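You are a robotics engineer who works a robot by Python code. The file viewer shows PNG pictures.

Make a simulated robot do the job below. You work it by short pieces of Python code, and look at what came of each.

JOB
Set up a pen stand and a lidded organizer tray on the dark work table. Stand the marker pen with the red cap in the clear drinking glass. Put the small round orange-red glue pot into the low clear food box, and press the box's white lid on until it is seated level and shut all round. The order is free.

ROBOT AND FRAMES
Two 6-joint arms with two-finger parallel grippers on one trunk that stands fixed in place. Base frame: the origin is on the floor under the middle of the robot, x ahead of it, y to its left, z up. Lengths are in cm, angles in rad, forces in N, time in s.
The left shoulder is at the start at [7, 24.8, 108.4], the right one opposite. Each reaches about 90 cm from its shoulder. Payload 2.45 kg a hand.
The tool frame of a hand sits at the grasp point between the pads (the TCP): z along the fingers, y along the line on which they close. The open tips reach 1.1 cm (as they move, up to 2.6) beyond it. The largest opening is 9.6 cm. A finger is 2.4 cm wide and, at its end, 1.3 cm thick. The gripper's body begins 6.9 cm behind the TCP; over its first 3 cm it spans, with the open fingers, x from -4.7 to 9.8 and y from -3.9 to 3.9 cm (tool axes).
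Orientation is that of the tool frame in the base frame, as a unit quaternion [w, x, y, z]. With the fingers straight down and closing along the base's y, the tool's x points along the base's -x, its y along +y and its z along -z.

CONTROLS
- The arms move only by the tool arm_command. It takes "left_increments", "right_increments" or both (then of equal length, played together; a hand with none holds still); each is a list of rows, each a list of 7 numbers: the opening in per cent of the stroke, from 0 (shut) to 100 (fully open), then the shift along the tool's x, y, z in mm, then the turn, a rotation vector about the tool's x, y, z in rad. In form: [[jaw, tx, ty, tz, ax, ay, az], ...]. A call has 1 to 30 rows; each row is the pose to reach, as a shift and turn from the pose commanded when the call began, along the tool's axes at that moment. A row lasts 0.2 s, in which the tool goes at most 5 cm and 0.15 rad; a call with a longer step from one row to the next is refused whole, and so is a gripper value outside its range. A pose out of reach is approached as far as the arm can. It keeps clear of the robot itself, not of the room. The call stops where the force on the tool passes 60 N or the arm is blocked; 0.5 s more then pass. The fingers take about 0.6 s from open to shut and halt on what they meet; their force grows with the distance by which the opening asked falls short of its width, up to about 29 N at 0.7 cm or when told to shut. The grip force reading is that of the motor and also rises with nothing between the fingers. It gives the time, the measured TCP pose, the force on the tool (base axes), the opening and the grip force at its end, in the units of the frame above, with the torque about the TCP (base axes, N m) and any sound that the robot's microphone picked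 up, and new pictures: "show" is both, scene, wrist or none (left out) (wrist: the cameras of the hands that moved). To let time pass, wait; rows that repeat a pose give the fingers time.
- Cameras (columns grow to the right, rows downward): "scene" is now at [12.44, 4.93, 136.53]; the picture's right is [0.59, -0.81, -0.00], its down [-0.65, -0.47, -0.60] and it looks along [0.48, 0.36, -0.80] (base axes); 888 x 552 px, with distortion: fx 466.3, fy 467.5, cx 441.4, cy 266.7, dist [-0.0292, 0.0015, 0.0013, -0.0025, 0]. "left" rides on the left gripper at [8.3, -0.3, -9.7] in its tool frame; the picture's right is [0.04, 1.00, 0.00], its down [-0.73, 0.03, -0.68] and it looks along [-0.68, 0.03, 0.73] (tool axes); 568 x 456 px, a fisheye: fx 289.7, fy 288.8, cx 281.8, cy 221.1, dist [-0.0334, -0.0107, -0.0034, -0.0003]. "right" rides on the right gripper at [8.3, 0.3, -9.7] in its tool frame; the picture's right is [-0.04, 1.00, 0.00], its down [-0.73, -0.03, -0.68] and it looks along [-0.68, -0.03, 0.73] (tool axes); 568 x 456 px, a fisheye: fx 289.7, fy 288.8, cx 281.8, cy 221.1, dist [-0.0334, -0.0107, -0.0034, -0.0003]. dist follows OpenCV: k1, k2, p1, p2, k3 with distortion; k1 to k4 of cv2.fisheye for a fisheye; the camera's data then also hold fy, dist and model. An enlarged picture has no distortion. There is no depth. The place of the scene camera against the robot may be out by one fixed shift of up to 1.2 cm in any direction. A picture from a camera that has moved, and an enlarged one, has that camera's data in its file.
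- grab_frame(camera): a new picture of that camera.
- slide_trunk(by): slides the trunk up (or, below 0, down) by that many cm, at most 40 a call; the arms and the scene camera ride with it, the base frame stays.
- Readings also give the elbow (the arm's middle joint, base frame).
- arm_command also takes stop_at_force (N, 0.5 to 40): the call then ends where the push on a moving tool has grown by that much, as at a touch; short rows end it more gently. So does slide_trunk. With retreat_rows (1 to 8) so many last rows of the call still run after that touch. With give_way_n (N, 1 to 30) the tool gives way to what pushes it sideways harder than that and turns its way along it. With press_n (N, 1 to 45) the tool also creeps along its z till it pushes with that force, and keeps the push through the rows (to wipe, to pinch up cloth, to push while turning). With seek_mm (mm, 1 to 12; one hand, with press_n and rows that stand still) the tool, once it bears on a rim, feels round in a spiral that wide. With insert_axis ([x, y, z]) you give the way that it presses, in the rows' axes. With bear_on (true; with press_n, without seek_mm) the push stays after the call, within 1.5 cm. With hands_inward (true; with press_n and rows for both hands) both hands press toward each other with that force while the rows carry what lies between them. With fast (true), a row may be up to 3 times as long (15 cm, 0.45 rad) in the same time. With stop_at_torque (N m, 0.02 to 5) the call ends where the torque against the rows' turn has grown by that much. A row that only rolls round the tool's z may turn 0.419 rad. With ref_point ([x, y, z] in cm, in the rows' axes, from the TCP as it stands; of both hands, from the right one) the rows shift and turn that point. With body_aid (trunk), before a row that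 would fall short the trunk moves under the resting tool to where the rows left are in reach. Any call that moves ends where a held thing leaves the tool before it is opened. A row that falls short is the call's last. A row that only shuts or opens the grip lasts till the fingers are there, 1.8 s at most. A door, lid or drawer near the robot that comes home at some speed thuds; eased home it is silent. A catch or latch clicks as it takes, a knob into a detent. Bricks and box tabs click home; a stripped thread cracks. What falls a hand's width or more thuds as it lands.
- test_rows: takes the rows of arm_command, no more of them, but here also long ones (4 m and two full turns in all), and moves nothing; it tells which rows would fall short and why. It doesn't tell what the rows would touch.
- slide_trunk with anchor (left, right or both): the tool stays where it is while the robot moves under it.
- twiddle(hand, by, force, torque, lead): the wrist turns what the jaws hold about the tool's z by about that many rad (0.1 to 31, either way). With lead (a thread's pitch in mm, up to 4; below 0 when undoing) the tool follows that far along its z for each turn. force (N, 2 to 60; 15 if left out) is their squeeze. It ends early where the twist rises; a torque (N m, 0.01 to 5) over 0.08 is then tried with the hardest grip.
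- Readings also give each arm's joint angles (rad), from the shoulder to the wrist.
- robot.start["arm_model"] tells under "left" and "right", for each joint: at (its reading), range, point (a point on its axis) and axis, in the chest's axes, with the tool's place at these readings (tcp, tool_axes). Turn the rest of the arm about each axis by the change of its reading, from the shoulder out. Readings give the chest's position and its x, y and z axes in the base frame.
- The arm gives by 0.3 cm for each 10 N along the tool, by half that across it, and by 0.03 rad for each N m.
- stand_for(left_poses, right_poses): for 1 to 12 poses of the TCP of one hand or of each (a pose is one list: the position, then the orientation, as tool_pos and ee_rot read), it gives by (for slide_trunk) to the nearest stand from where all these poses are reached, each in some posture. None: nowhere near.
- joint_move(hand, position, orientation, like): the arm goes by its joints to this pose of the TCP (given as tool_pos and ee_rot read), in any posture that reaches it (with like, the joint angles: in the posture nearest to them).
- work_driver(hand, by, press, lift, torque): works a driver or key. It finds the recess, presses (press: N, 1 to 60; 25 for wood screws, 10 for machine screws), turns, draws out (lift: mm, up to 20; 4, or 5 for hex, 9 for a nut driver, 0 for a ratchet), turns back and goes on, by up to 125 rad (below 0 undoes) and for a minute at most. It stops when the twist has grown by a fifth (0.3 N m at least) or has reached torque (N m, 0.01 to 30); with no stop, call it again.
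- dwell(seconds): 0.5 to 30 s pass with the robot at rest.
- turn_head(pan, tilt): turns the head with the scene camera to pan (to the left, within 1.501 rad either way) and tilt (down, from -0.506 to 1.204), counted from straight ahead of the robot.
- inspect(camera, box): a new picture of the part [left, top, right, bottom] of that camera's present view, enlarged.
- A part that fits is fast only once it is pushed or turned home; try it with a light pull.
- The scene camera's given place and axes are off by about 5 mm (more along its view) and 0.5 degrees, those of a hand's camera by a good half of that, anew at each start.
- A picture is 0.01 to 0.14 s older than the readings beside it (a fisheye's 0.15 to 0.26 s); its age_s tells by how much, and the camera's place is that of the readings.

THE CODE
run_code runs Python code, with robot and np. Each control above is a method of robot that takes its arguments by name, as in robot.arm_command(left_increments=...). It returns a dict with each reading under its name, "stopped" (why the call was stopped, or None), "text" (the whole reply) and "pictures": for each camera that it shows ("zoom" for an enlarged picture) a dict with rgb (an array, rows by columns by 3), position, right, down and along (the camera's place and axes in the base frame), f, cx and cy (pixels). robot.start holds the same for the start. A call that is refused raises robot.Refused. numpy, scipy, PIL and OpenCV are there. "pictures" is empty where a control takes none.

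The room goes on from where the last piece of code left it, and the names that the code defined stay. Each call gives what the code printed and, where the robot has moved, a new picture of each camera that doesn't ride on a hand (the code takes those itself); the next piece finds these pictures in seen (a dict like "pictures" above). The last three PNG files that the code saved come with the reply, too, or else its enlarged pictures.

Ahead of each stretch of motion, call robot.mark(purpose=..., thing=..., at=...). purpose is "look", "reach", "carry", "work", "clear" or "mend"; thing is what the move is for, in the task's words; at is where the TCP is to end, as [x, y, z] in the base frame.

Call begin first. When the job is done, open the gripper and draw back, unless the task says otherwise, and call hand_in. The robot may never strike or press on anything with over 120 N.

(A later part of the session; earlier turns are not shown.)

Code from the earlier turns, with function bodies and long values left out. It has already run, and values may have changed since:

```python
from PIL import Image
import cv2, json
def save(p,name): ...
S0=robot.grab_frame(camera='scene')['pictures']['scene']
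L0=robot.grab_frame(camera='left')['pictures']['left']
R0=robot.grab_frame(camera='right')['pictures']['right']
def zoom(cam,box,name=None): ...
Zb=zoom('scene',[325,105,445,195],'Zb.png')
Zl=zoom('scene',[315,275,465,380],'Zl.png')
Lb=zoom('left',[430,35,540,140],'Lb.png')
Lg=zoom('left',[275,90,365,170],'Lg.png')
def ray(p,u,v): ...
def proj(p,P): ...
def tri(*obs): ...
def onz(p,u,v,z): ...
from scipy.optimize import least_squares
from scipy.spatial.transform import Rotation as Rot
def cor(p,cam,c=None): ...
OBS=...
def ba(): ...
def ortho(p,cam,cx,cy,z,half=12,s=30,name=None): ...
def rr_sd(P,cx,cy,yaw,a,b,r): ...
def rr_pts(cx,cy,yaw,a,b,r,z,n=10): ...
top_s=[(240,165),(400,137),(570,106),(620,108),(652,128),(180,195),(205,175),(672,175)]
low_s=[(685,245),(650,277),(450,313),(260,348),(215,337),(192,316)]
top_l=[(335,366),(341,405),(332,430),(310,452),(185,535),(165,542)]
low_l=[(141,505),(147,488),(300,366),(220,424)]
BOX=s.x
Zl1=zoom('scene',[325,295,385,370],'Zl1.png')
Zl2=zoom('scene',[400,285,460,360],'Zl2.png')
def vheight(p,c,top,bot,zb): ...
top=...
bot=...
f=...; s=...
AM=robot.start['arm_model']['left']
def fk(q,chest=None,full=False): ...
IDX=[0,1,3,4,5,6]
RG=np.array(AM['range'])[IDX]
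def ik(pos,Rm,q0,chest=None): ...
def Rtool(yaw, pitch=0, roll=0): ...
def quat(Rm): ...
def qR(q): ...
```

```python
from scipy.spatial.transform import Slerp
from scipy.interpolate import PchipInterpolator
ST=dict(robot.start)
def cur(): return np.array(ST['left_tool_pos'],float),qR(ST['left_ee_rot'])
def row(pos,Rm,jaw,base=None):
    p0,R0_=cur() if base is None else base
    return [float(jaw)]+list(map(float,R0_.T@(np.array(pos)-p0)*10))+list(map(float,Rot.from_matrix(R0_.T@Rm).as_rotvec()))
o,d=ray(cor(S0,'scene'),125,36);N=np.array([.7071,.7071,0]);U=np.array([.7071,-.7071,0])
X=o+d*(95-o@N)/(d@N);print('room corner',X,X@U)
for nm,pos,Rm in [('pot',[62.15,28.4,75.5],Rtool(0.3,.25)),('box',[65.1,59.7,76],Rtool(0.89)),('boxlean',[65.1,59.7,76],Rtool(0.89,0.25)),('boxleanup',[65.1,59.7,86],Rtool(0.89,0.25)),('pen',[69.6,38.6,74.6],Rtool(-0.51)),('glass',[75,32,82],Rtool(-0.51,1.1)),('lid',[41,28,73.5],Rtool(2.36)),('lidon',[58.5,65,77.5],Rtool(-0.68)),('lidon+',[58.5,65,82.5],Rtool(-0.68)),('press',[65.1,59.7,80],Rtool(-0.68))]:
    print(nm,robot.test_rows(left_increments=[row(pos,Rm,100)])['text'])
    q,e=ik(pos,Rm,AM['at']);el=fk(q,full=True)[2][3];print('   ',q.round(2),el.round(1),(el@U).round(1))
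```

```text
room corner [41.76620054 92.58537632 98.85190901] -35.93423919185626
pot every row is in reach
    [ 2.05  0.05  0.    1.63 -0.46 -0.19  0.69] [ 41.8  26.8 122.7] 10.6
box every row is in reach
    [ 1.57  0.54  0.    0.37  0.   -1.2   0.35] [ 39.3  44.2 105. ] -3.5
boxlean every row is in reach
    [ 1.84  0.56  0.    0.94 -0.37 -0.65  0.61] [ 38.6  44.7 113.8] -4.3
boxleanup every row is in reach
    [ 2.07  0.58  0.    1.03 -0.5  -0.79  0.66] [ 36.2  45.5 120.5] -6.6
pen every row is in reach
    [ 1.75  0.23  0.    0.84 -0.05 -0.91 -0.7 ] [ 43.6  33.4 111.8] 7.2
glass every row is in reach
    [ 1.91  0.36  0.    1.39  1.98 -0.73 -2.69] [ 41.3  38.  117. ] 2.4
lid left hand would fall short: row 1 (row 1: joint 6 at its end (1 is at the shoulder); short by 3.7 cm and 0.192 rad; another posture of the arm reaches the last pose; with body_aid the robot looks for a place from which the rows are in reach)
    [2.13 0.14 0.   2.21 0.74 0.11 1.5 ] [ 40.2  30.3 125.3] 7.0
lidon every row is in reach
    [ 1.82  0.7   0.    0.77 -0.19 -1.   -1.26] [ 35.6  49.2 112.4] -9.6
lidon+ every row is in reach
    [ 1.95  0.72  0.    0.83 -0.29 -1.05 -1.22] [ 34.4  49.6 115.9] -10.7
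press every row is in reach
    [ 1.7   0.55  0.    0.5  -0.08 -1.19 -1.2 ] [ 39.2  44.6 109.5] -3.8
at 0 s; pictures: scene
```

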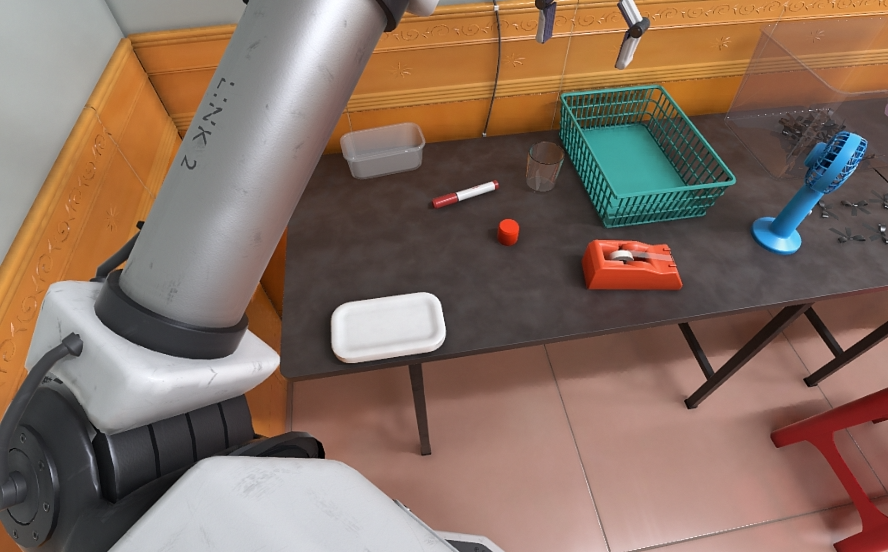

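```python
JAW=[100.]
def plan(wps,v=4.0,w=0.13,nmin=2,base=None,ease=True):
    """wps: list of (pos,R,jaw). smooth path from the present pose"""
    p0,R0_=cur() if base is None else base
    ps=np.array([p0]+[np.array(a[0],float) for a in wps]);Rs=Rot.from_matrix([R0_]+[a[1] for a in wps]);js=[JAW[0]]+[a[2] for a in wps]
    seg=[max(np.linalg.norm(ps[i+1]-ps[i])/v,(Rs[i].inv()*Rs[i+1]).magnitude()/w,0.05) for i in range(len(wps))]
    T=np.r_[0,np.cumsum(seg)];fp=PchipInterpolator(T,ps);fr=Slerp(T,Rs)
    n=max(nmin,int(np.ceil(T[-1]))+(2 if ease else 0))
    while True:
        k=np.arange(n)+.5;sp=np.minimum(1,np.minimum(k,n-k)/2.2) if ease else np.ones(n)
        t=np.minimum(np.cumsum(sp)/sp.sum()*T[-1],T[-1]);tt=np.r_[0,t]
        pp=fp(tt);rr=fr(tt)
        if np.linalg.norm(np.diff(pp,axis=0),axis=1).max()<4.9 and (rr[:-1].inv()*rr[1:]).magnitude().max()<0.147: break
        n+=1
    return [(pp[i+1],rr[i+1].as_matrix(),float(np.interp(t[i],T,js))) for i in range(n)]
def rows_of(path,base=None): return [row(*a,base=base) for a in path]
def brief(r):
    print({k:r[k] for k in r if k.startswith('left') or k in('time','stopped','chest position') or 'sound' in k})
    for l in r['text'].split('\n'):
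        if not l.startswith(('left_','right_','time','trunk','chest','head')): print('  >',l)
def run(path,show='none',base=None,**kw):
    r=robot.arm_command(left_increments=rows_of(path,base),show=show,**kw)
    ST.update(r);JAW[0]=path[-1][2];brief(r);return r
def check(path,base=None,q0=None,chest=None):
    q=ST['left_joint angles'] if q0 is None else q0
    for a in path:
        q,e=ik(a[0],a[1],q,ST['chest position'] if chest is None else chest);print(a[0].round(1),q.round(2),round(e,2))
    return q
Rp=Rtool(0.35,0.15);POT=np.array([62.15,28.41,75.3])
pre=POT-8*Rp[:,2]
path=plan([(pre,Rp,68)])
print(len(path),robot.test_rows(left_increments=rows_of(path))['text'])
robot.mark(purpose='reach',thing='glue pot',at=list(POT))
r=run(path,show='wrist');L1=r['pictures']['left'];save(L1,'L1.png')
u,v=proj(cor(L1,'left'),POT)[0];print(u,v)
L1p=zoom('left',[int(u-45),max(0,int(v-50)),int(u+45),int(v+40)],'L1p.png');print(proj(cor(L1p,'left'),POT))
```

```text
9 every row is in reach
{'stopped': None, 'time': 2.8, 'left_tool_pos': [60.81, 28.08, 83.19], 'left_ee_rot': [0.071, -0.172, 0.982, 0.013], 'left_force': [-0.2, 0.0, 0.8], 'left_wrist_torque': [-0.02, 0.02, -0.02], 'left_finger_gap': 6.62, 'left_grasp_force': 0.0, 'left_joint angles': [2.229, 0.061, 0.0, 1.677, -0.199, -0.414, 0.475], 'left_elbow': [38.64, 27.05, 128.74], "left joints allow a turn about the tool's z of": [3.491, -2.443], 'chest position': [0.53, 0.09, 108.25]}
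  > left joints allow a turn about the tool's z of: [3.491, -2.443]
279.32646137469425 133.750475516476
[[287.09516234 340.24007113]]
at 3 s; pictures: scene, L1.png, L1p.png
```

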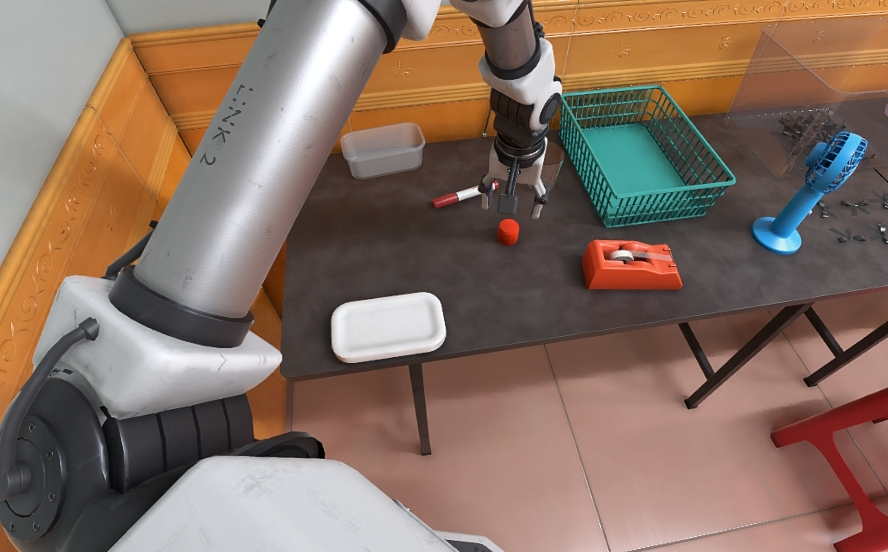

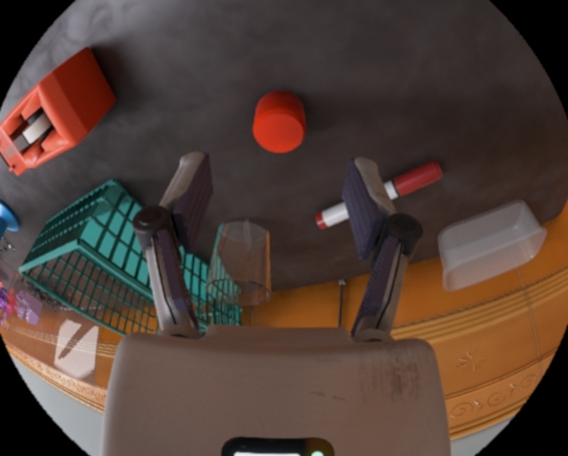

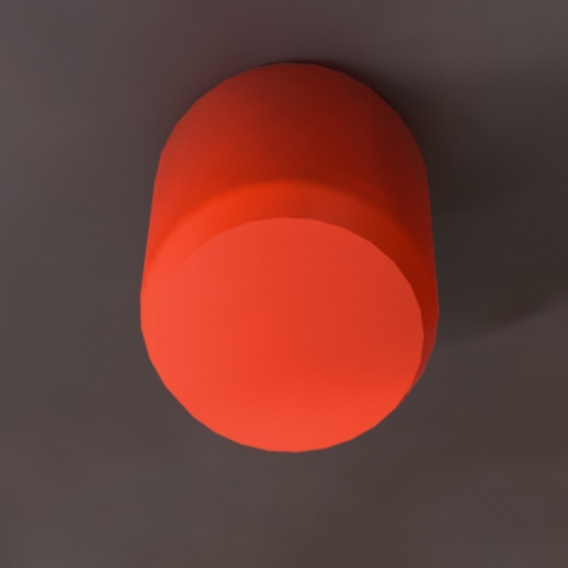

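```python
OBS['pot'].append(('left',L1p,286,340))
OBS['tail'].append(('left',L1,318.5,222));OBS['cap'].append(('left',L1,440,169.5));OBS['ring'].append(('left',L1,396,188))
OBS['clip']=[('scene',S0,484,134),('left',L0,402,163),('left',L1,342,282.5)]
P=ba()
q=cor(L1p,'left')
print(vheight(L1p,'left',(292,182),(292,63),71.8))
for z in(71.3,71.8,72.3): print(z,[np.linalg.norm(onz(q,u,v,z)[:2]-P['pot'][:2]).round(2) for u,v in[(292,63),(180,120),(405,120)]])
print([np.linalg.norm(onz(q,u,v,P['pot'][2]-.3)[:2]-P['pot'][:2]).round(2) for u,v in[(140,305),(439,305),(292,182)]])
L1g=zoom('left',[190,210,290,315],'L1g.png');print(proj(cor(L1g,'left'),P['grim']))
L1b=zoom('left',[445,200,540,290],'L1b.png')
```

```text
scene [-0.7017  0.6733 -0.3373 -0.0046 -0.0046  0.0033]
left [-0.1198  0.0613  0.1665 -0.001  -0.0003 -0.0041]
right [ 0.1147 -0.0432 -0.1028  0.0008  0.0031  0.0016]
pot [62.1  28.36 75.39]
cap [60.39 43.53 73.17]
tail [72.29 36.89 72.76]
ring [64.7  41.27 72.89]
grim [77.95 30.36 79.78]
bask [73.12 14.93 81.2 ]
clip [85.07 48.06 71.79]
cost 7.7350076794218054 96
(array([60.61, 27.78, 71.8 ]), array([60.6 , 27.81, 74.67]))
71.3 [np.float64(1.37), np.float64(1.59), np.float64(1.63)]
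71.8 [np.float64(1.6), np.float64(1.66), np.float64(1.72)]
72.3 [np.float64(1.83), np.float64(1.77), np.float64(1.84)]
[np.float64(1.76), np.float64(1.83), np.float64(1.83)]
[[283.51467219 432.6358903 ]]
at 3 s; pictures: L1g.png, L1b.png
```

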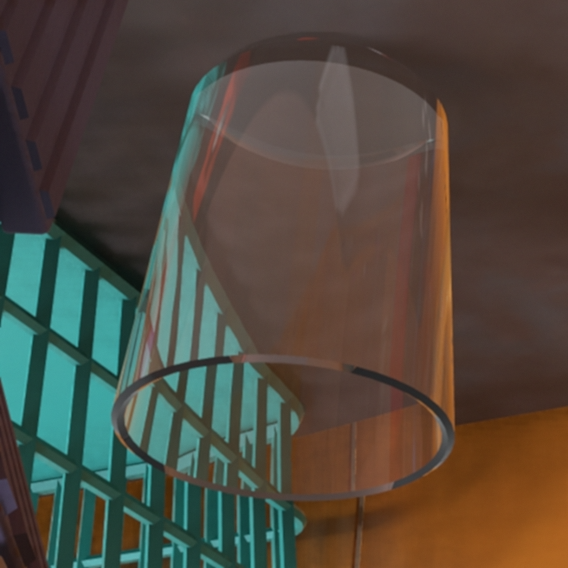

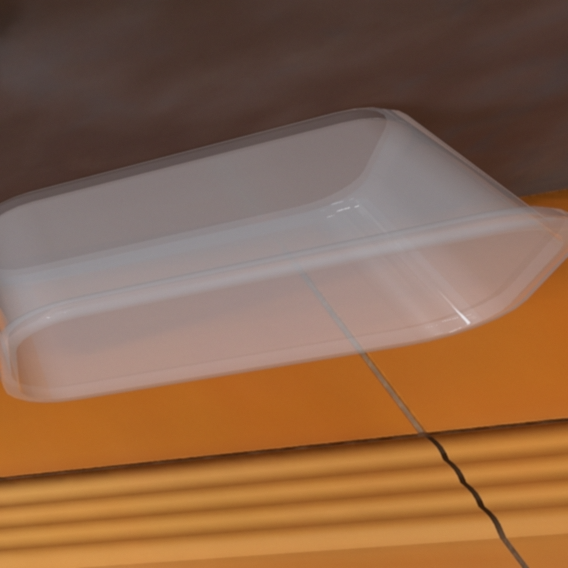

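```python
OBS['grim'].append(('left',L1g,284,433))
OBS['groove']=[('scene',Zb,218,48),('left',Lb,340,480),('left',L1b,423,433)]
P=ba();print('wall n',P['groove']@N,P['clip']@N)
BOXOBS=[(Zb,'scene',top_s,0),(Zb,'scene',low_s,-0.4),(Lb,'left',top_l,0),(Lb,'left',low_l,-0.4),(L1b,'left',[(50,402),(200,381),(360,354),(470,327),(520,300)],0),(L1b,'left',[(60,301),(250,263),(480,213)],-0.4)]
def fitbox():
    def f(x):
        r=[]
        for p,c,pts,dz in BOXOBS:
            Pp=np.array([onz(cor(p,c),u,v,x[6]+dz) for u,v in pts]);r+=list(rr_sd(Pp,*x[:6])*abs(ray(p,*pts[0])[1][2]))
        return r
    s=least_squares(f,BOX);print(s.x.round(3),np.round(s.fun,2));return s.x
BOX=fitbox()
POT=np.array([62.12,28.37,75.3])
path=plan([(POT,Rp,62)],v=3.0)
path+=[(POT,Rp,25),(POT,Rp,25)]
r=run(path,show='wrist');save(r['pictures']['left'],'L2.png')
```

```text
scene [-0.8713  0.5447 -0.2284 -0.0038 -0.0061  0.0048]
left [-0.0284 -0.0089  0.1892 -0.0019 -0.0009 -0.0044]
right [ 0.0911 -0.0655 -0.0904  0.0008  0.0031  0.0014]
pot [62.09 28.44 75.28]
cap [60.38 43.64 73.06]
tail [72.3  36.98 72.66]
ring [64.7  41.38 72.79]
grim [77.97 30.43 79.7 ]
bask [73.13 14.96 81.11]
clip [85.08 48.15 71.73]
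groove [65.43 68.76 80.18]
cost 9.346776270632231 108
wall n 94.88383646600752 94.20336006369352
[64.956 59.412 -0.683  8.034  4.503  2.631 77.766] [-0.07 -0.05  0.02  0.08  0.04  0.07  0.03  0.01 -0.01 -0.02 -0.11  0.02
  0.05  0.1  -0.06 -0.04 -0.04  0.   -0.11  0.04 -0.07 -0.05 -0.11  0.18
  0.04  0.1   0.05 -0.04 -0.03  0.04 -0.01  0.08]
{'stopped': None, 'time': 5.1, 'left_tool_pos': [62.17, 28.43, 75.5], 'left_ee_rot': [0.075, -0.175, 0.982, 0.013], 'left_force': [0.4, -0.8, 0.1], 'left_mean force': [0.47, -0.29, 0.46], 'left_wrist_torque': [-0.05, -0.02, -0.01], 'left_finger_gap': 3.47, 'left_grasp_force': 27.0, 'left_joint angles': [2.037, 0.061, 0.0, 1.564, -0.223, -0.328, 0.506], 'left_elbow': [41.85, 27.25, 122.52], "left joints allow a turn about the tool's z of": [3.491, -2.443], 'chest position': [0.54, 0.09, 108.25]}
  > left joints allow a turn about the tool's z of: [3.491, -2.443]
at 5 s; pictures: scene, L2.png
```

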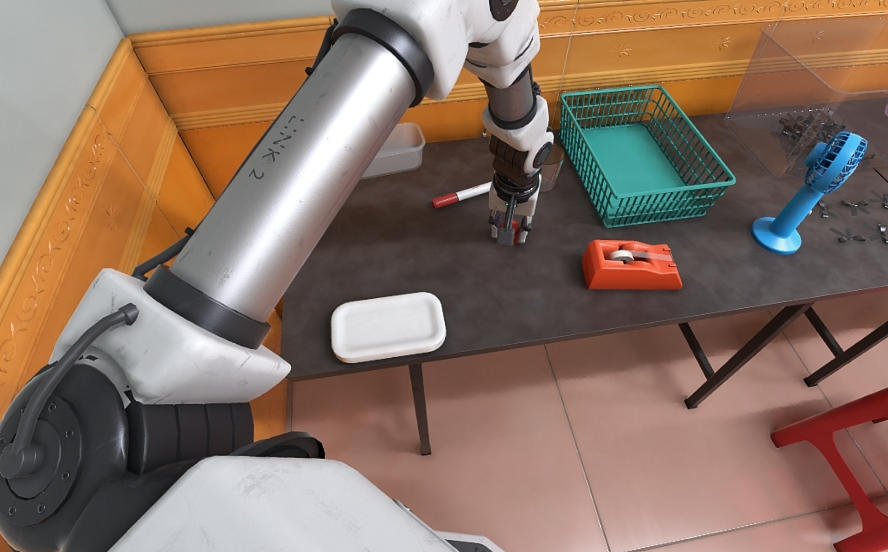

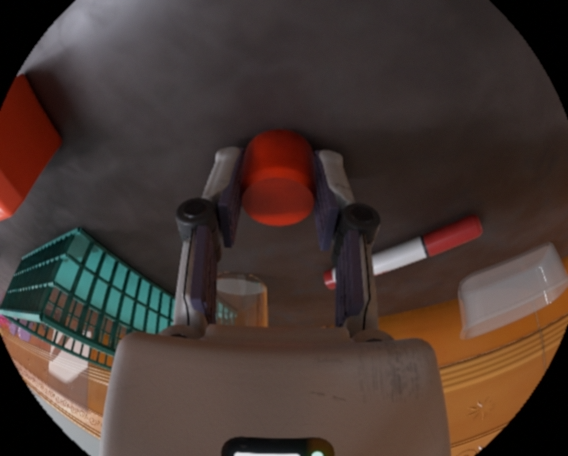

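```python
Rb=Rtool(0.888,0.15)
path=plan([([62.2,30.5,81.5],Rtool(0.4,.15),25),([63.2,45,86],Rtool(0.68,.15),25),([64.8,59.2,84.5],Rb,25)])
print(len(path),robot.test_rows(left_increments=rows_of(path))['text'])
robot.mark(purpose='carry',thing='glue pot into the food box',at=[64.8,59.2,75.9])
r=run(path,show='wrist');L3=r['pictures']['left'];save(L3,'L3.png')
def overlay(p,cam,curves,name,sc=1):
    im=cv2.resize(p['rgb'],None,fx=sc,fy=sc,interpolation=cv2.INTER_CUBIC).copy()
    for c in curves:
        for u,v in proj(cor(p,cam),c): cv2.circle(im,(int(round((u+.5)*sc-.5)),int(round((v+.5)*sc-.5))),1,(0,255,0),-1)
    Image.fromarray(im).save(name)
overlay(L3,'left',[rr_pts(*BOX)],'L3o.png',2)
```

```text
11 every row is in reach
{'stopped': None, 'time': 8.5, 'left_tool_pos': [64.47, 58.89, 84.43], 'left_ee_rot': [0.069, -0.429, 0.9, 0.032], 'left_force': [-0.5, -0.3, -0.2], 'left_wrist_torque': [0.01, -0.02, -0.01], 'left_finger_gap': 3.47, 'left_grasp_force': 26.6, 'left_joint angles': [2.035, 0.585, 0.0, 0.991, -0.394, -0.86, 0.579], 'left_elbow': [36.47, 45.59, 119.49], "left joints allow a turn about the tool's z of": [3.491, -2.443], 'chest position': [0.57, 0.05, 108.4]}
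  > left joints allow a turn about the tool's z of: [3.491, -2.443]
at 9 s; pictures: scene, L3.png, L3o.png
```

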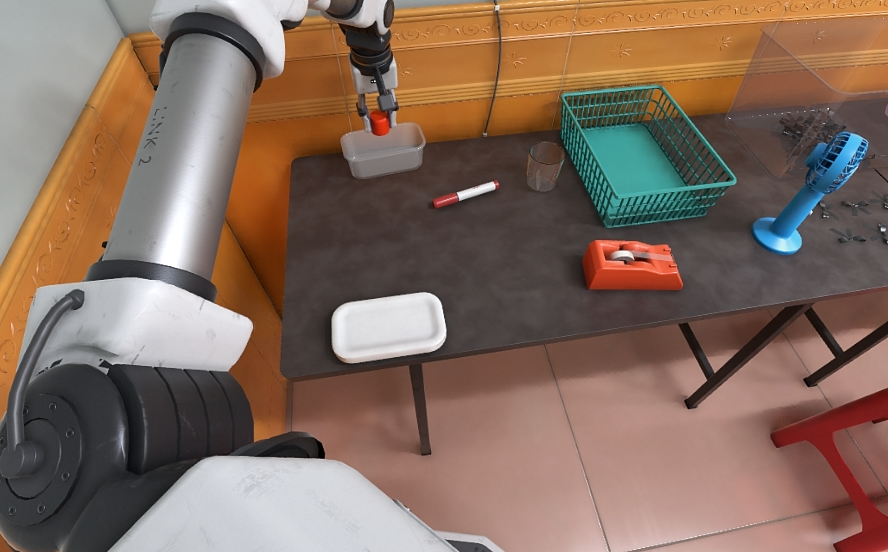

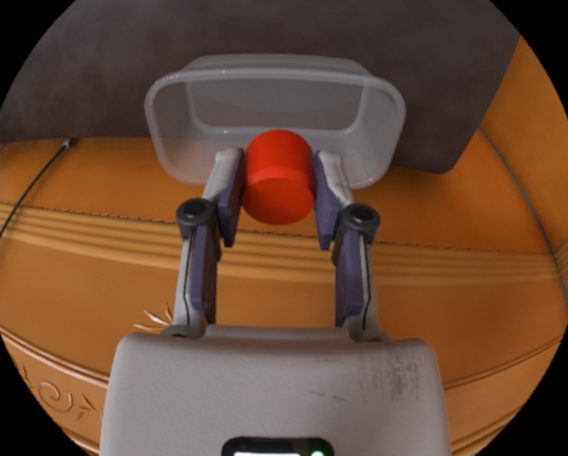

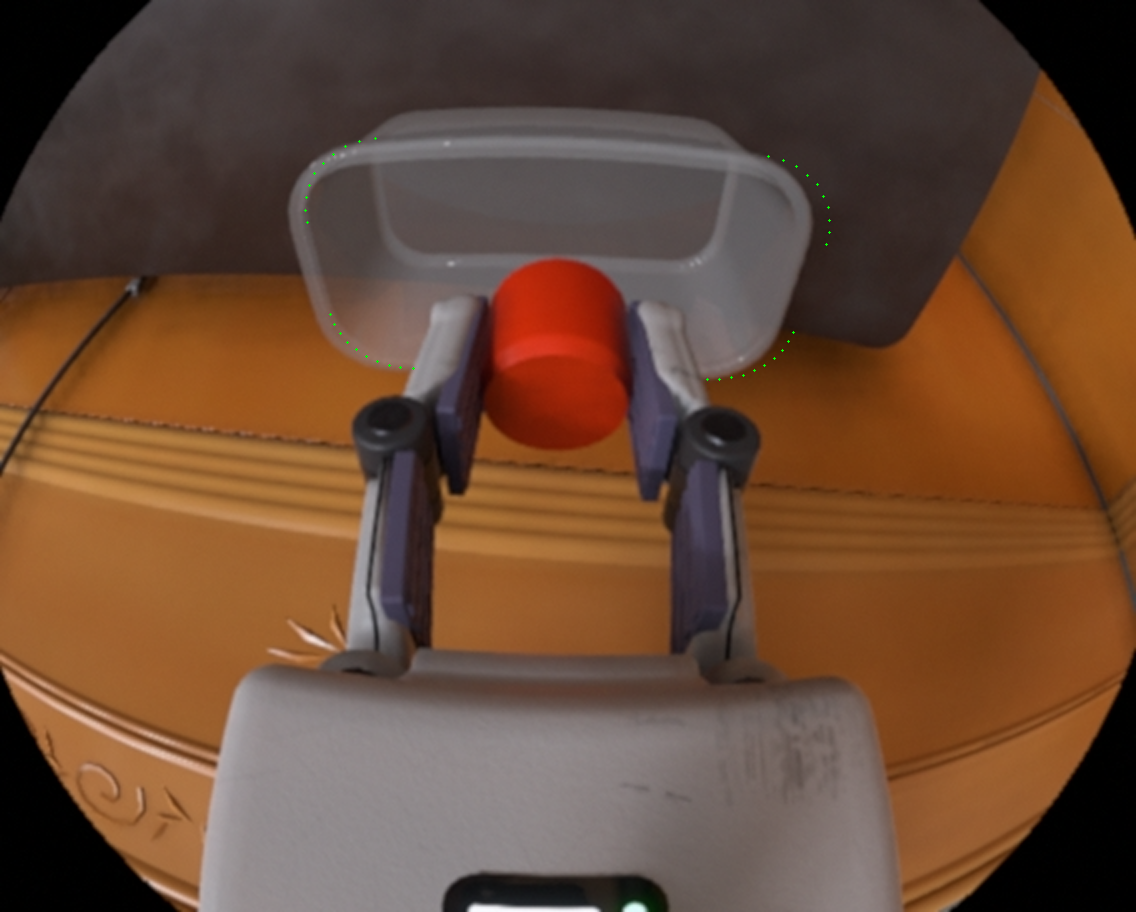

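```python
L3a=zoom('left',[135,55,255,190],'L3a.png');L3b=zoom('left',[300,55,415,195],'L3b.png')
S3=zoom('scene',[325,85,445,185],'S3.png')
for z in (L3a,L3b,S3): print({k:v for k,v in z.items() if k in('f','cx','cy','position','along')})
```

```text
{'position': array([58.7 , 51.3 , 92.68]), 'along': array([ 0.474 ,  0.6235, -0.6218]), 'f': 882.2, 'cx': 617.2, 'cy': 663.7}
{'position': array([58.7 , 51.3 , 92.68]), 'along': array([ 0.474 ,  0.6235, -0.6218]), 'f': 884.2, 'cx': -3.1, 'cy': 647.9}
{'position': array([ 12.42,   5.11, 136.53]), 'along': array([ 0.485 ,  0.3551, -0.7992]), 'f': 2539.1, 'cx': 751.6, 'cy': 993.5}
at 9 s; pictures: L3a.png, L3b.png, S3.png
```

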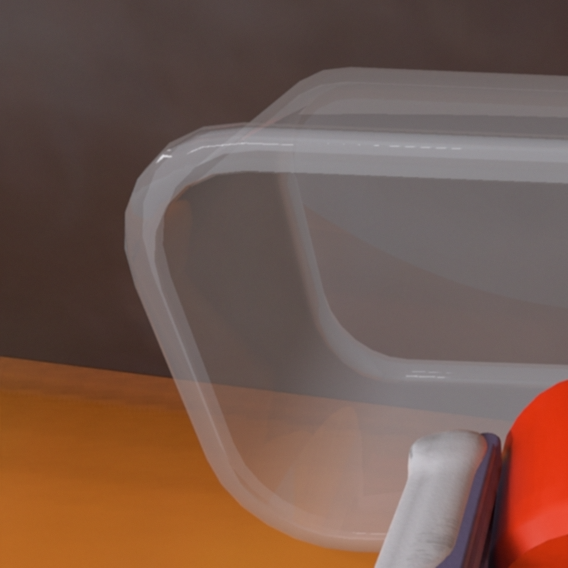

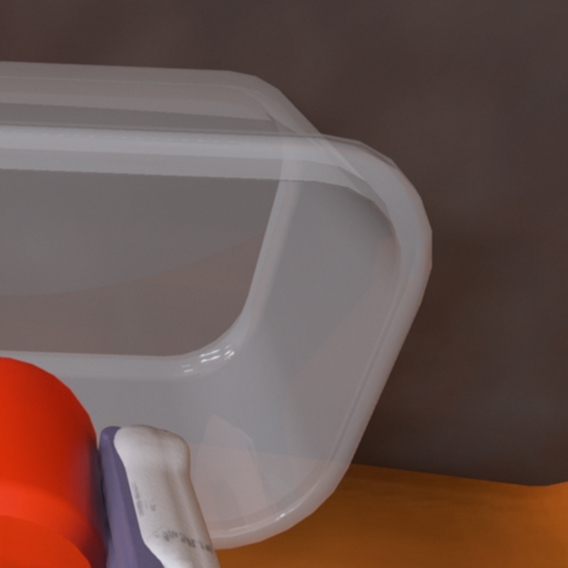

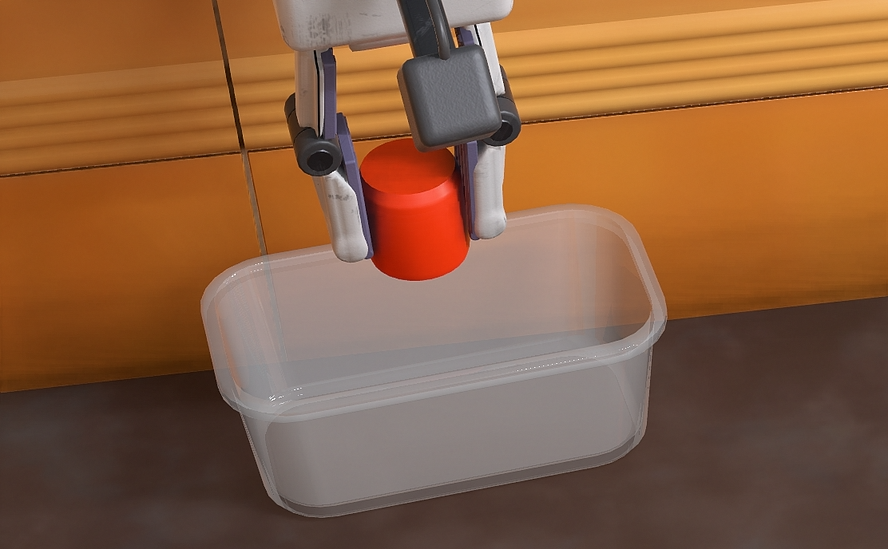

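```python
B3=[(L3a,'left',[(210,126),(400,130),(560,137),(172,141),(139,180)],-0.4),(L3b,'left',[(10,125),(200,130),(320,134),(356,141),(392,162)],-0.4),
(L3a,'left',[(126,250),(135,285),(175,380),(215,478),(240,505),(280,531),(330,547),(370,551)],-0.05),(L3b,'left',[(431,265),(390,375),(350,465),(325,502),(285,531),(230,548)],-0.05)]
for z in(77.4,77.8,78.2):
    def f(x): return np.concatenate([rr_sd(np.array([onz(cor(p,c),u,v,z+dz) for u,v in pts]),*x) for p,c,pts,dz in B3])
    s=least_squares(f,BOX[:6]);print(z,s.x.round(3),np.abs(s.fun).max().round(2))
r=run(plan([([65.1,58.9,76.9],Rb,25)],v=3))
r=run(plan([([65.1,58.9,75.4],Rb,25)],v=0.3,ease=False),stop_at_force=3,show='wrist');L4=r['pictures']['left'];save(L4,'L4.png')
```

```text
77.4 [65.679 59.406 -0.675  8.298  4.594  2.636] 0.04
77.8 [65.499 59.196 -0.675  8.08   4.471  2.563] 0.04
78.2 [65.319 58.986 -0.675  7.861  4.348  2.49 ] 0.04
{'stopped': None, 'time': 9.9, 'left_tool_pos': [65.32, 58.93, 76.81], 'left_ee_rot': [0.07, -0.428, 0.9, 0.032], 'left_force': [0.8, -0.5, -0.6], 'left_wrist_torque': [0.01, 0.01, 0.0], 'left_finger_gap': 3.47, 'left_grasp_force': 25.9, 'left_joint angles': [1.826, 0.55, 0.0, 0.855, -0.251, -0.799, 0.506], 'left_elbow': [38.62, 44.37, 113.45], "left joints allow a turn about the tool's z of": [3.491, -2.443], 'chest position': [0.59, 0.06, 108.4]}
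  > left joints allow a turn about the tool's z of: [3.491, -2.443]
{'stopped': "stopped in row 5 (left hand): the force on the tool changed by as much as was asked; the commanded pose now lies on the row's line, as far along as the tool got", 'time': 11.5, 'left_tool_pos': [65.32, 59.05, 75.87], 'left_ee_rot': [0.069, -0.428, 0.9, 0.032], 'left_force': [-0.3, -0.2, -0.2], 'left_wrist_torque': [-0.01, 0.01, 0.0], 'left_finger_gap': 3.47, 'left_grasp_force': 26.3, 'left_joint angles': [1.806, 0.552, 0.0, 0.848, -0.239, -0.791, 0.499], 'left_elbow': [39.03, 44.51, 113.04], "left joints allow a turn about the tool's z of": [3.491, -2.443], 'chest position': [0.58, 0.05, 108.4]}
  > left joints allow a turn about the tool's z of: [3.491, -2.443]
  > stopped in row 5 (left hand): the force on the tool changed by as much as was asked; the commanded pose now lies on the row's line, as far along as the tool got
at 11 s; pictures: scene, L4.png
```

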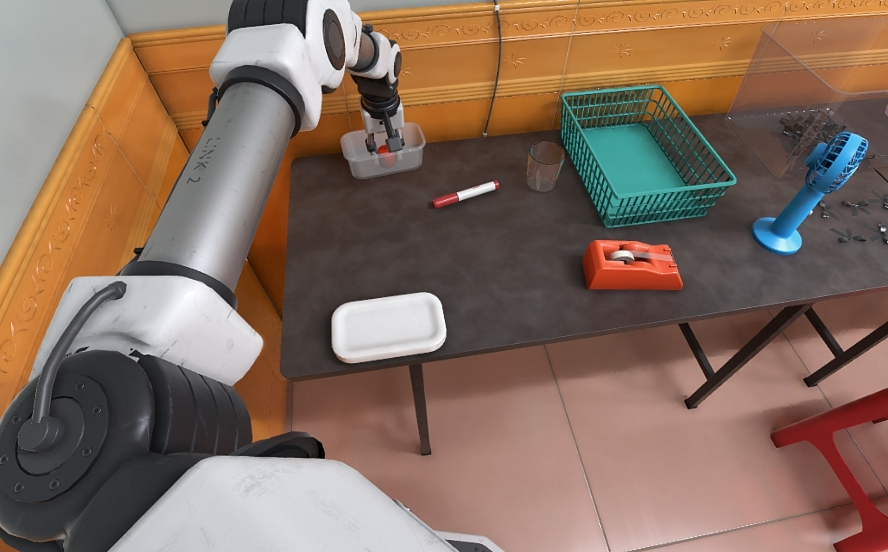

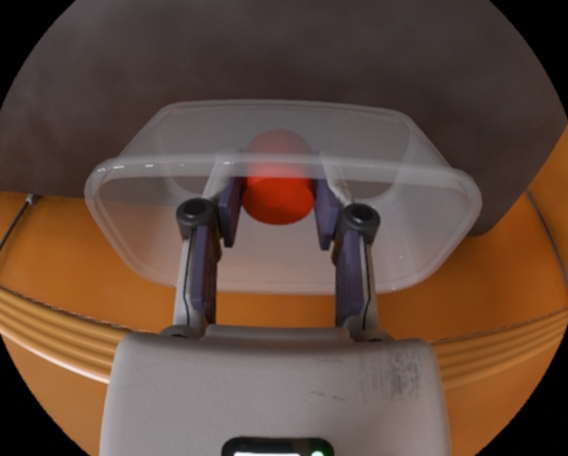

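```python
L4a=zoom('left',[80,145,200,300],'L4a.png');L4b=zoom('left',[365,145,488,300],'L4b.png')
L4c=zoom('left',[200,140,360,300],'L4c.png')
for z in (L4a,L4b,L4c): print({k:v for k,v in z.items() if k in('f','cx','cy','position','along')})
```

```text
{'position': array([59.39, 51.41, 84.28]), 'along': array([ 0.4731,  0.6214, -0.6245]), 'f': 823.3, 'cx': 772.7, 'cy': 278.3}
{'position': array([59.39, 51.41, 84.28]), 'along': array([ 0.4731,  0.6214, -0.6245]), 'f': 812.7, 'cx': -213.6, 'cy': 278.2}
{'position': array([59.39, 51.41, 84.28]), 'along': array([ 0.4731,  0.6214, -0.6245]), 'f': 965.5, 'cx': 290.7, 'cy': 288.0}
at 11 s; pictures: L4a.png, L4b.png, L4c.png
```

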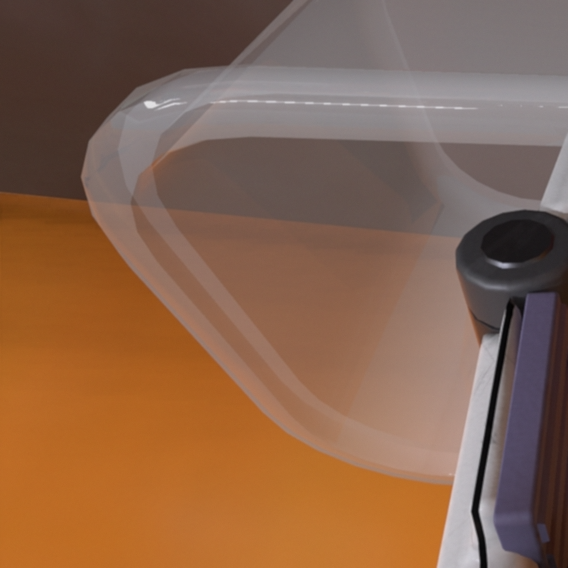

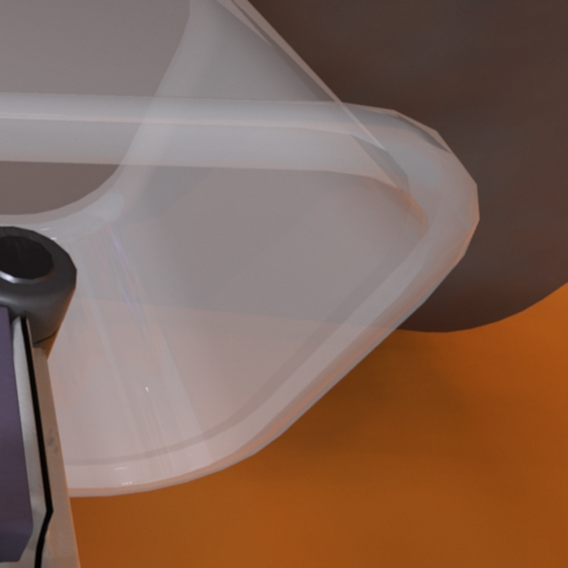

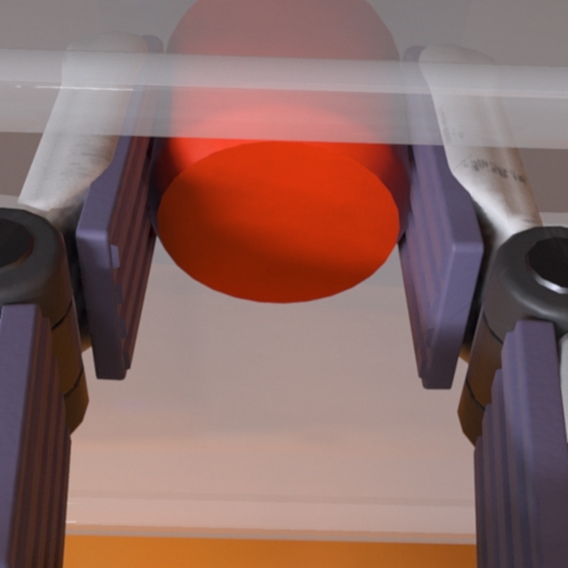

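```python
B4=[(L4a,'left',[(230,66),(400,69),(560,75),(185,70),(138,87)],-0.4),(L4b,'left',[(10,93),(200,98),(340,102),(392,110),(436,130)],-0.4),(L4c,'left',[(10,49),(280,56),(560,67)],-0.4),
(L4a,'left',[(125,263),(200,345),(275,424),(310,447),(350,465),(400,478),(445,484)],-0.05),(L4b,'left',[(430,297),(350,373),(275,440),(240,461),(190,483),(135,493),(80,497)],-0.05),(L4c,'left',[(70,535),(280,540),(470,544)],-0.05)]
def f(x): return np.concatenate([rr_sd(np.array([onz(cor(p,c),u,v,x[6]-(x[7] if dz<-.2 else 0)) for u,v in pts]),*x[:6]) for p,c,pts,dz in B3+B4])
s=least_squares(f,np.r_[BOX,0.4]);print(s.x.round(3),np.abs(s.fun).max().round(2));BOX=s.x[:7]
q=ST['left_joint angles']
for dz in(0,6,10):
    ch=np.array(ST['chest position'])+[0,0,dz]
    qq=[1.75,.23,0,.84,0,-.9,-.7]
    for pos in([60,42,88],[50,41,88],[40,41,86],[33,41,84],[28.5,40.3,82],[28.5,40.3,74],[29.8,39,74],[31,40,80],[45,52,84],[59.5,64,82],[59.5,64,78]):
        qq,e=ik(pos,Rtool(-0.78),qq,ch);el=fk(qq,ch,True)[2][3];print(dz,pos,qq.round(2),round(e,2),el.round(1),(el@U).round(1))
for dz in(0,-10,-15):
    ch=np.array(ST['chest position'])+[0,0,dz]
    qq,e=ik([40.8,28.2,74],Rtool(2.36),[2.4,.1,0,2.2,0,-.3,2.3],ch);print(dz,qq.round(2),round(e,2))
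```

```text
[65.388 59.177 -0.672  7.99   4.435  2.515 77.887  0.406] 0.12
0 [60, 42, 88] [ 2.26  0.4   0.    1.45 -0.35 -0.8  -0.84] 0.0 [ 35.7  39.4 128.2] -2.6
0 [50, 41, 88] [ 2.48  0.54  0.    1.88 -0.73 -0.66 -0.52] 0.0 [ 29.3  44.3 131.8] -10.7
0 [40, 41, 86] [ 2.65  0.85  0.    2.21 -1.31 -0.76 -0.06] 0.0 [ 21.5  53.2 128.7] -22.5
0 [33, 41, 84] [ 2.89  1.4   0.    2.42 -1.65 -1.28  0.1 ] 0.0 [ 11.6  61.9 113.7] -35.6
0 [28.5, 40.3, 82] [ 2.89  1.57  0.    2.51 -1.76 -1.47  0.18] 1.46 [ 10.1  62.4 107.7] -37.0
0 [28.5, 40.3, 74] [ 2.66  1.72  0.    2.45 -2.04 -1.38  0.11] 0.0 [  7.2  62.  101.9] -38.8
0 [29.8, 39, 74] [ 2.87  2.04  0.    2.44 -2.09 -1.73 -0.02] 0.0 [ 5.5 58.4 91.2] -37.4
0 [31, 40, 80] [ 2.92  1.72  0.    2.46 -1.84 -1.55  0.1 ] 0.0 [  8.8  62.  102.2] -37.6
0 [45, 52, 84] [ 2.57  1.    0.    1.84 -1.18 -0.87 -0.48] 0.0 [ 20.7  56.5 123.8] -25.3
0 [59.5, 64, 82] [ 1.92  0.69  0.    0.81 -0.25 -1.05 -1.31] 0.0 [ 35.3  48.8 115.4] -9.5
0 [59.5, 64, 78] [ 1.82  0.68  0.    0.76 -0.18 -1.01 -1.35] 0.0 [ 36.2  48.5 112.6] -8.7
6 [60, 42, 88] [ 2.14  0.39  0.    1.44 -0.33 -0.7  -0.86] 0.0 [ 37.9  39.2 130.6] -0.9
6 [50, 41, 88] [ 2.33  0.54  0.    1.86 -0.78 -0.53 -0.48] 0.0 [ 32.6  44.1 134.5] -8.1
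6 [40, 41, 86] [ 2.45  0.82  0.    2.19 -1.47 -0.6   0.07] 0.0 [ 25.9  52.3 132.2] -18.7
6 [33, 41, 84] [ 2.55  1.19  0.    2.37 -1.81 -0.92  0.22] 0.0 [ 17.4  59.8 124.2] -30.0
6 [28.5, 40.3, 82] [ 2.64  1.57  0.    2.47 -1.97 -1.28  0.19] 0.36 [  9.8  62.4 113. ] -37.2
6 [28.5, 40.3, 74] [ 2.73  2.12  0.    2.34 -2.25 -1.62 -0.14] 0.0 [ 2.  56.9 95.2] -38.8
6 [29.8, 39, 74] [ 2.82  2.26  0.    2.33 -2.3  -1.77 -0.21] 0.0 [ 2.5 53.8 90.7] -36.2
6 [31, 40, 80] [ 2.9   2.03  0.    2.39 -2.07 -1.72 -0.06] 0.0 [ 6.  58.5 97.4] -37.1
6 [45, 52, 84] [ 2.97  1.71  0.    1.95 -1.77 -1.31 -0.4 ] 4.31 [  9.2  62.1 108.9] -37.4
6 [59.5, 64, 82] [ 2.97  1.73  0.    1.63 -1.79 -0.96 -0.7 ] 14.1 [  9.1  62.  108.2] -37.4
6 [59.5, 64, 78] [ 2.97  1.83  0.    1.61 -1.89 -0.95 -0.72] 14.67 [  8.4  61.2 104.5] -37.3
10 [60, 42, 88] [ 2.06  0.38  0.    1.41 -0.3  -0.64 -0.88] 0.0 [ 39.3  39.  131.9] 0.2
10 [50, 41, 88] [ 2.23  0.52  0.    1.84 -0.79 -0.44 -0.47] 0.0 [ 34.8  43.6 135.9] -6.2
10 [40, 41, 86] [ 2.31  0.77  0.    2.15 -1.58 -0.49  0.18] 0.0 [ 29.1  51.1 134.2] -15.6
10 [33, 41, 84] [ 2.34  1.06  0.    2.32 -1.95 -0.71  0.38] 0.0 [ 22.5  57.6 129. ] -24.8
10 [28.5, 40.3, 82] [ 2.3   1.23  0.    2.42 -2.15 -0.85  0.44] 0.0 [ 18.3  60.3 124.4] -29.7
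10 [28.5, 40.3, 74] [ 1.88  0.86  0.    2.26 -2.67 -0.53  1.1 ] 0.0 [ 31.3  53.4 122.9] -15.7
10 [29.8, 39, 74] [ 1.86  0.76  0.    2.25 -2.71 -0.5   1.24] 0.0 [ 34.1  50.7 123.3] -11.8
10 [31, 40, 80] [ 2.14  0.96  0.    2.33 -2.25 -0.6   0.69] 0.0 [ 26.9  55.6 127.4] -20.3
10 [45, 52, 84] [ 2.24  0.9   0.    1.77 -1.14 -0.56 -0.49] 0.0 [ 27.3  54.4 130.3] -19.2
10 [59.5, 64, 82] [ 1.63  0.65  0.    0.63 -0.04 -0.99 -1.41] 0.0 [ 37.1  47.6 117.1] -7.4
10 [59.5, 64, 78] [ 1.46  0.62  0.    0.45  0.07 -1.03 -1.44] 0.0 [ 37.   46.8 112. ] -6.9
0 [2.14 0.16 0.   2.22 0.79 0.12 1.44] 0.0
-10 [ 2.44  0.18  0.    2.3  -0.76 -0.19  3.  ] 0.09
-15 [ 2.59  0.18  0.    2.31 -0.51 -0.32  2.75] 0.0
at 11 s; pictures: none, as the robot has not moved
```

```python
print('fan base',tri((cor(S0,'scene'),777,234),(cor(R0,'right'),362,202)),'fan head',tri((cor(S0,'scene'),838,162),(cor(R0,'right'),383,278)))
p0,_=cur()
robot.mark(purpose='clear',thing='glue pot',at=list(p0-7.5*Rb[:,2]))
path=[(p0,Rb,52)]
JAW[0]=52
d=P['tail']-P['cap'];d[2]=0;Lp=np.linalg.norm(d);d/=Lp;yawp=np.arctan2(d[1],d[0]);print(Lp,yawp)
G=P['tail']-3.0*d;G[2]=74.9
Rg=Rtool(yawp,-0.12)
path+=plan([(p0-7.0*Rb[:,2],Rb,52)],v=3.5)
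r=run(path)
robot.mark(purpose='reach',thing='marker pen',at=list(G))
path=plan([([65.5,51,85],Rtool(0.35,0.05),52),(G-7*Rg[:,2],Rg,52)])
print(robot.test_rows(left_increments=rows_of(path))['text'])
r=run(path)
```

```text
fan base (array([ 91.2 , -11.4 ,  72.44]), [0.23, 0.23]) fan head (array([ 91.73, -11.56,  88.81]), [0.45, 0.45])
13.656394257231637 -0.5100877559296508
{'stopped': None, 'time': 12.8, 'left_tool_pos': [64.7, 58.28, 82.79], 'left_ee_rot': [0.064, -0.429, 0.901, 0.033], 'left_force': [0.0, 0.9, 0.5], 'left_wrist_torque': [-0.01, 0.03, 0.0], 'left_finger_gap': 4.98, 'left_grasp_force': 0.0, 'left_joint angles': [1.997, 0.569, 0.0, 0.981, -0.374, -0.846, 0.579], 'left_elbow': [36.97, 44.99, 118.72], "left joints allow a turn about the tool's z of": [3.491, -2.443], 'chest position': [0.59, 0.04, 108.4]}
  > left joints allow a turn about the tool's z of: [3.491, -2.443]
every row is in reach
{'stopped': None, 'time': 15.9, 'left_tool_pos': [70.29, 37.85, 82.15], 'left_ee_rot': [-0.058, 0.251, 0.966, 0.015], 'left_force': [0.5, 0.6, -0.2], 'left_wrist_torque': [-0.02, -0.01, 0.01], 'left_finger_gap': 4.93, 'left_grasp_force': 0.0, 'left_joint angles': [1.833, 0.19, 0.0, 0.747, -0.134, -1.171, -0.634], 'left_elbow': [43.5, 31.92, 115.43], "left joints allow a turn about the tool's z of": [2.269, -3.665], 'chest position': [0.64, 0.06, 108.33]}
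  > left joints allow a turn about the tool's z of: [2.269, -3.665]
at 16 s; pictures: scene
```

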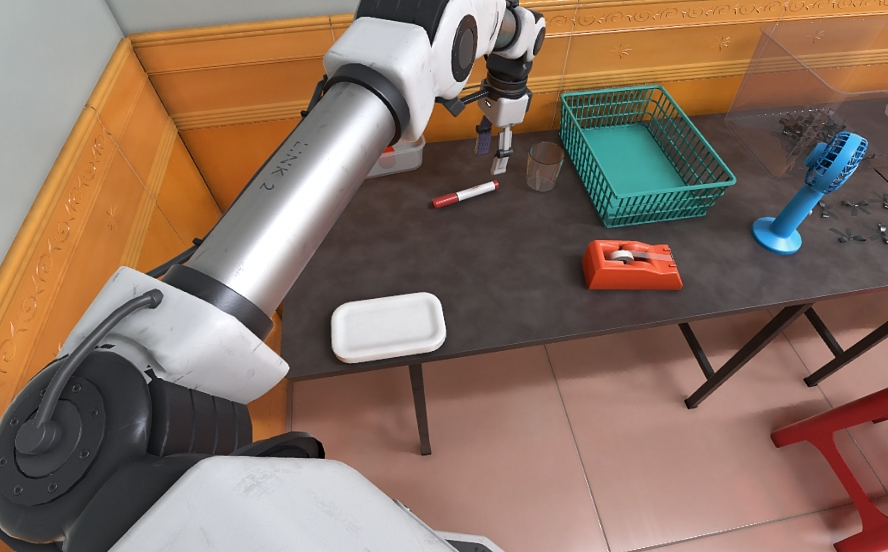

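```python
L5=robot.grab_frame(camera='left')['pictures']['left']
th=np.linspace(0,2*np.pi,30)
def circ(c,r): return np.array(c)+np.stack([r*np.cos(th),r*np.sin(th),0*th],1)
overlay(L5,'left',[[P['cap'],P['ring'],P['tail']],circ(P['grim'],3.3)],'L5o.png',2)
u,v=proj(cor(L5,'left'),P['grim'])[0]
L5g=zoom('left',[int(u-70),int(v-100),int(u+70),int(v+45)],'L5g.png');print(proj(cor(L5g,'left'),P['grim']))
```

```text
[[304.80304385 355.67997452]]
at 16 s; pictures: L5o.png, L5g.png
```

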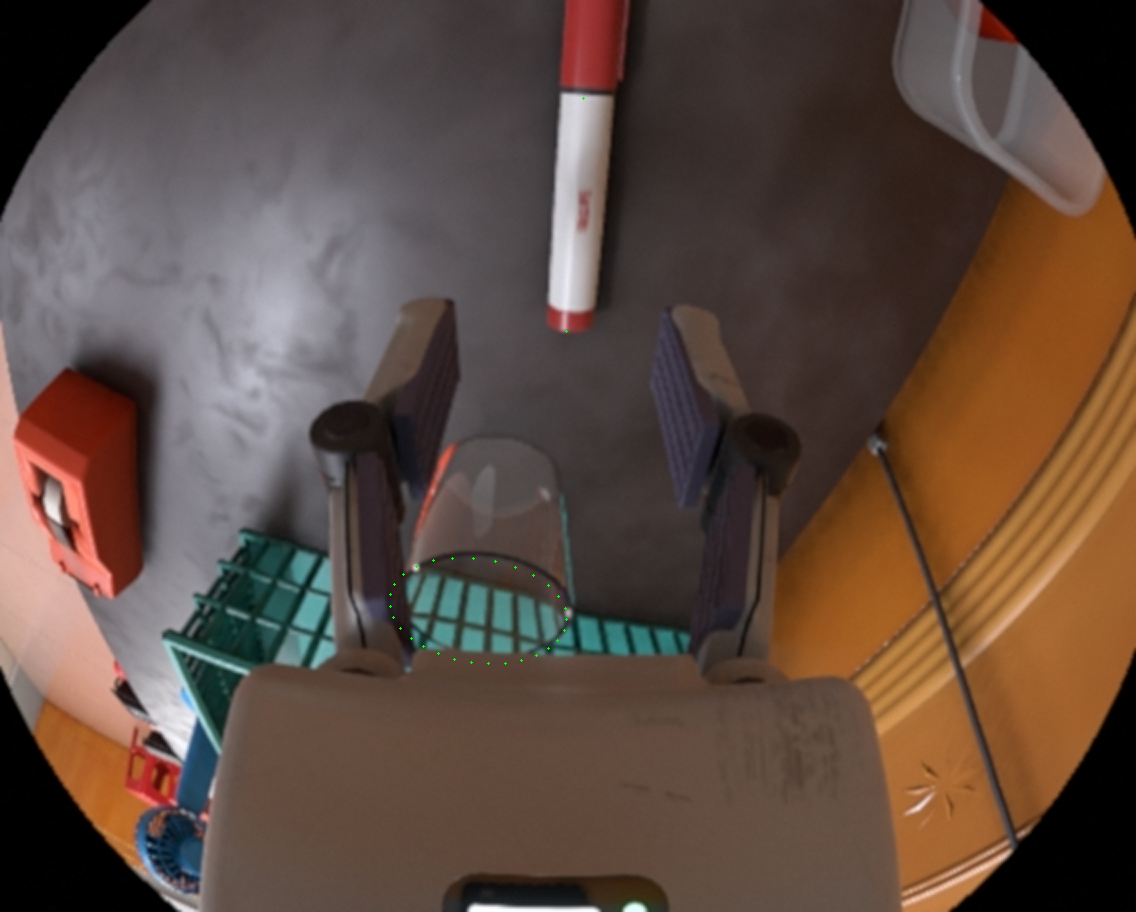

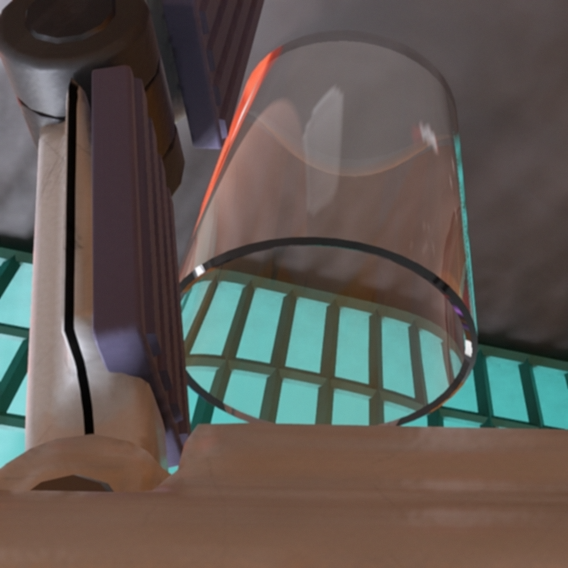

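```python
GO=[(Lg,[(270,245),(126,380),(399,360),(255,495),(165,290),(365,280),(160,460),(360,455)]),(L1g,[(270,354),(111,420),(454,438),(300,501),(150,375),(410,385),(160,470),(410,482)]),(L5g,[(310,237),(200,266),(420,263),(477,345),(445,400),(215,403)])]
def f(x): return np.concatenate([np.linalg.norm(np.array([onz(cor(p,'left'),u,v,x[2]) for u,v in pts])[:,:2]-x[:2],axis=1)-x[3] for p,pts in GO])
s=least_squares(f,[78,30.4,79.7,3.3]);print('glass',s.x.round(2),np.abs(s.fun).max().round(2));GL=s.x
for z in(72,72.5,73): print(z,[np.linalg.norm(onz(cor(L1g,'left'),u,v,z)[:2]-GL[:2]).round(2) for u,v in[(320,32),(320,61),(330,168),(197,105),(437,125)]])
for uv in[(587,93),(561,92),(614,95),(572,313),(549,305),(596,310),(570,331),(595,5)]: print(uv,onz(cor(L5,'left'),uv[0]/2-.25,uv[1]/2-.25,72.85).round(2))
pt,Rt_=cur()
def intool(p,u,v,axis,val,pose):
    o,d_=ray(cor(p,'left'),u,v);o=pose[1].T@(o-pose[0]);d_=pose[1].T@d_;return (o+d_*(val-o[axis])/d_[axis]).round(2)
for uv in[(454,300),(666,308)]: print(intool(L5,uv[0]/2,uv[1]/2,0,1.12,cur()))
for uv in[(460,378),(651,386)]: print(intool(L5,uv[0]/2,uv[1]/2,0,-1.12,cur()))
```

```text
glass [78.16 30.59 79.57  3.31] 0.34
72 [np.float64(3.11), np.float64(2.13), np.float64(1.96), np.float64(2.87), np.float64(2.57)]
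72.5 [np.float64(3.72), np.float64(2.76), np.float64(1.23), np.float64(2.89), np.float64(2.66)]
73 [np.float64(4.33), np.float64(3.39), np.float64(0.53), np.float64(3.06), np.float64(2.91)]
(587, 93) [64.61 41.58 72.85]
(561, 92) [64.21 40.85 72.85]
(614, 95) [65.04 42.34 72.85]
(572, 313) [71.64 37.54 72.85]
(549, 305) [70.98 36.94 72.85]
(596, 310) [71.92 38.38 72.85]
(570, 331) [72.27 37.15 72.85]
(595, 5) [61.84 43.24 72.85]
[ 1.12 -2.8   3.41]
[1.12 2.58 3.4 ]
[-1.12 -2.73  3.08]
[-1.12  2.44  3.02]
at 16 s; pictures: none, as the robot has not moved
```

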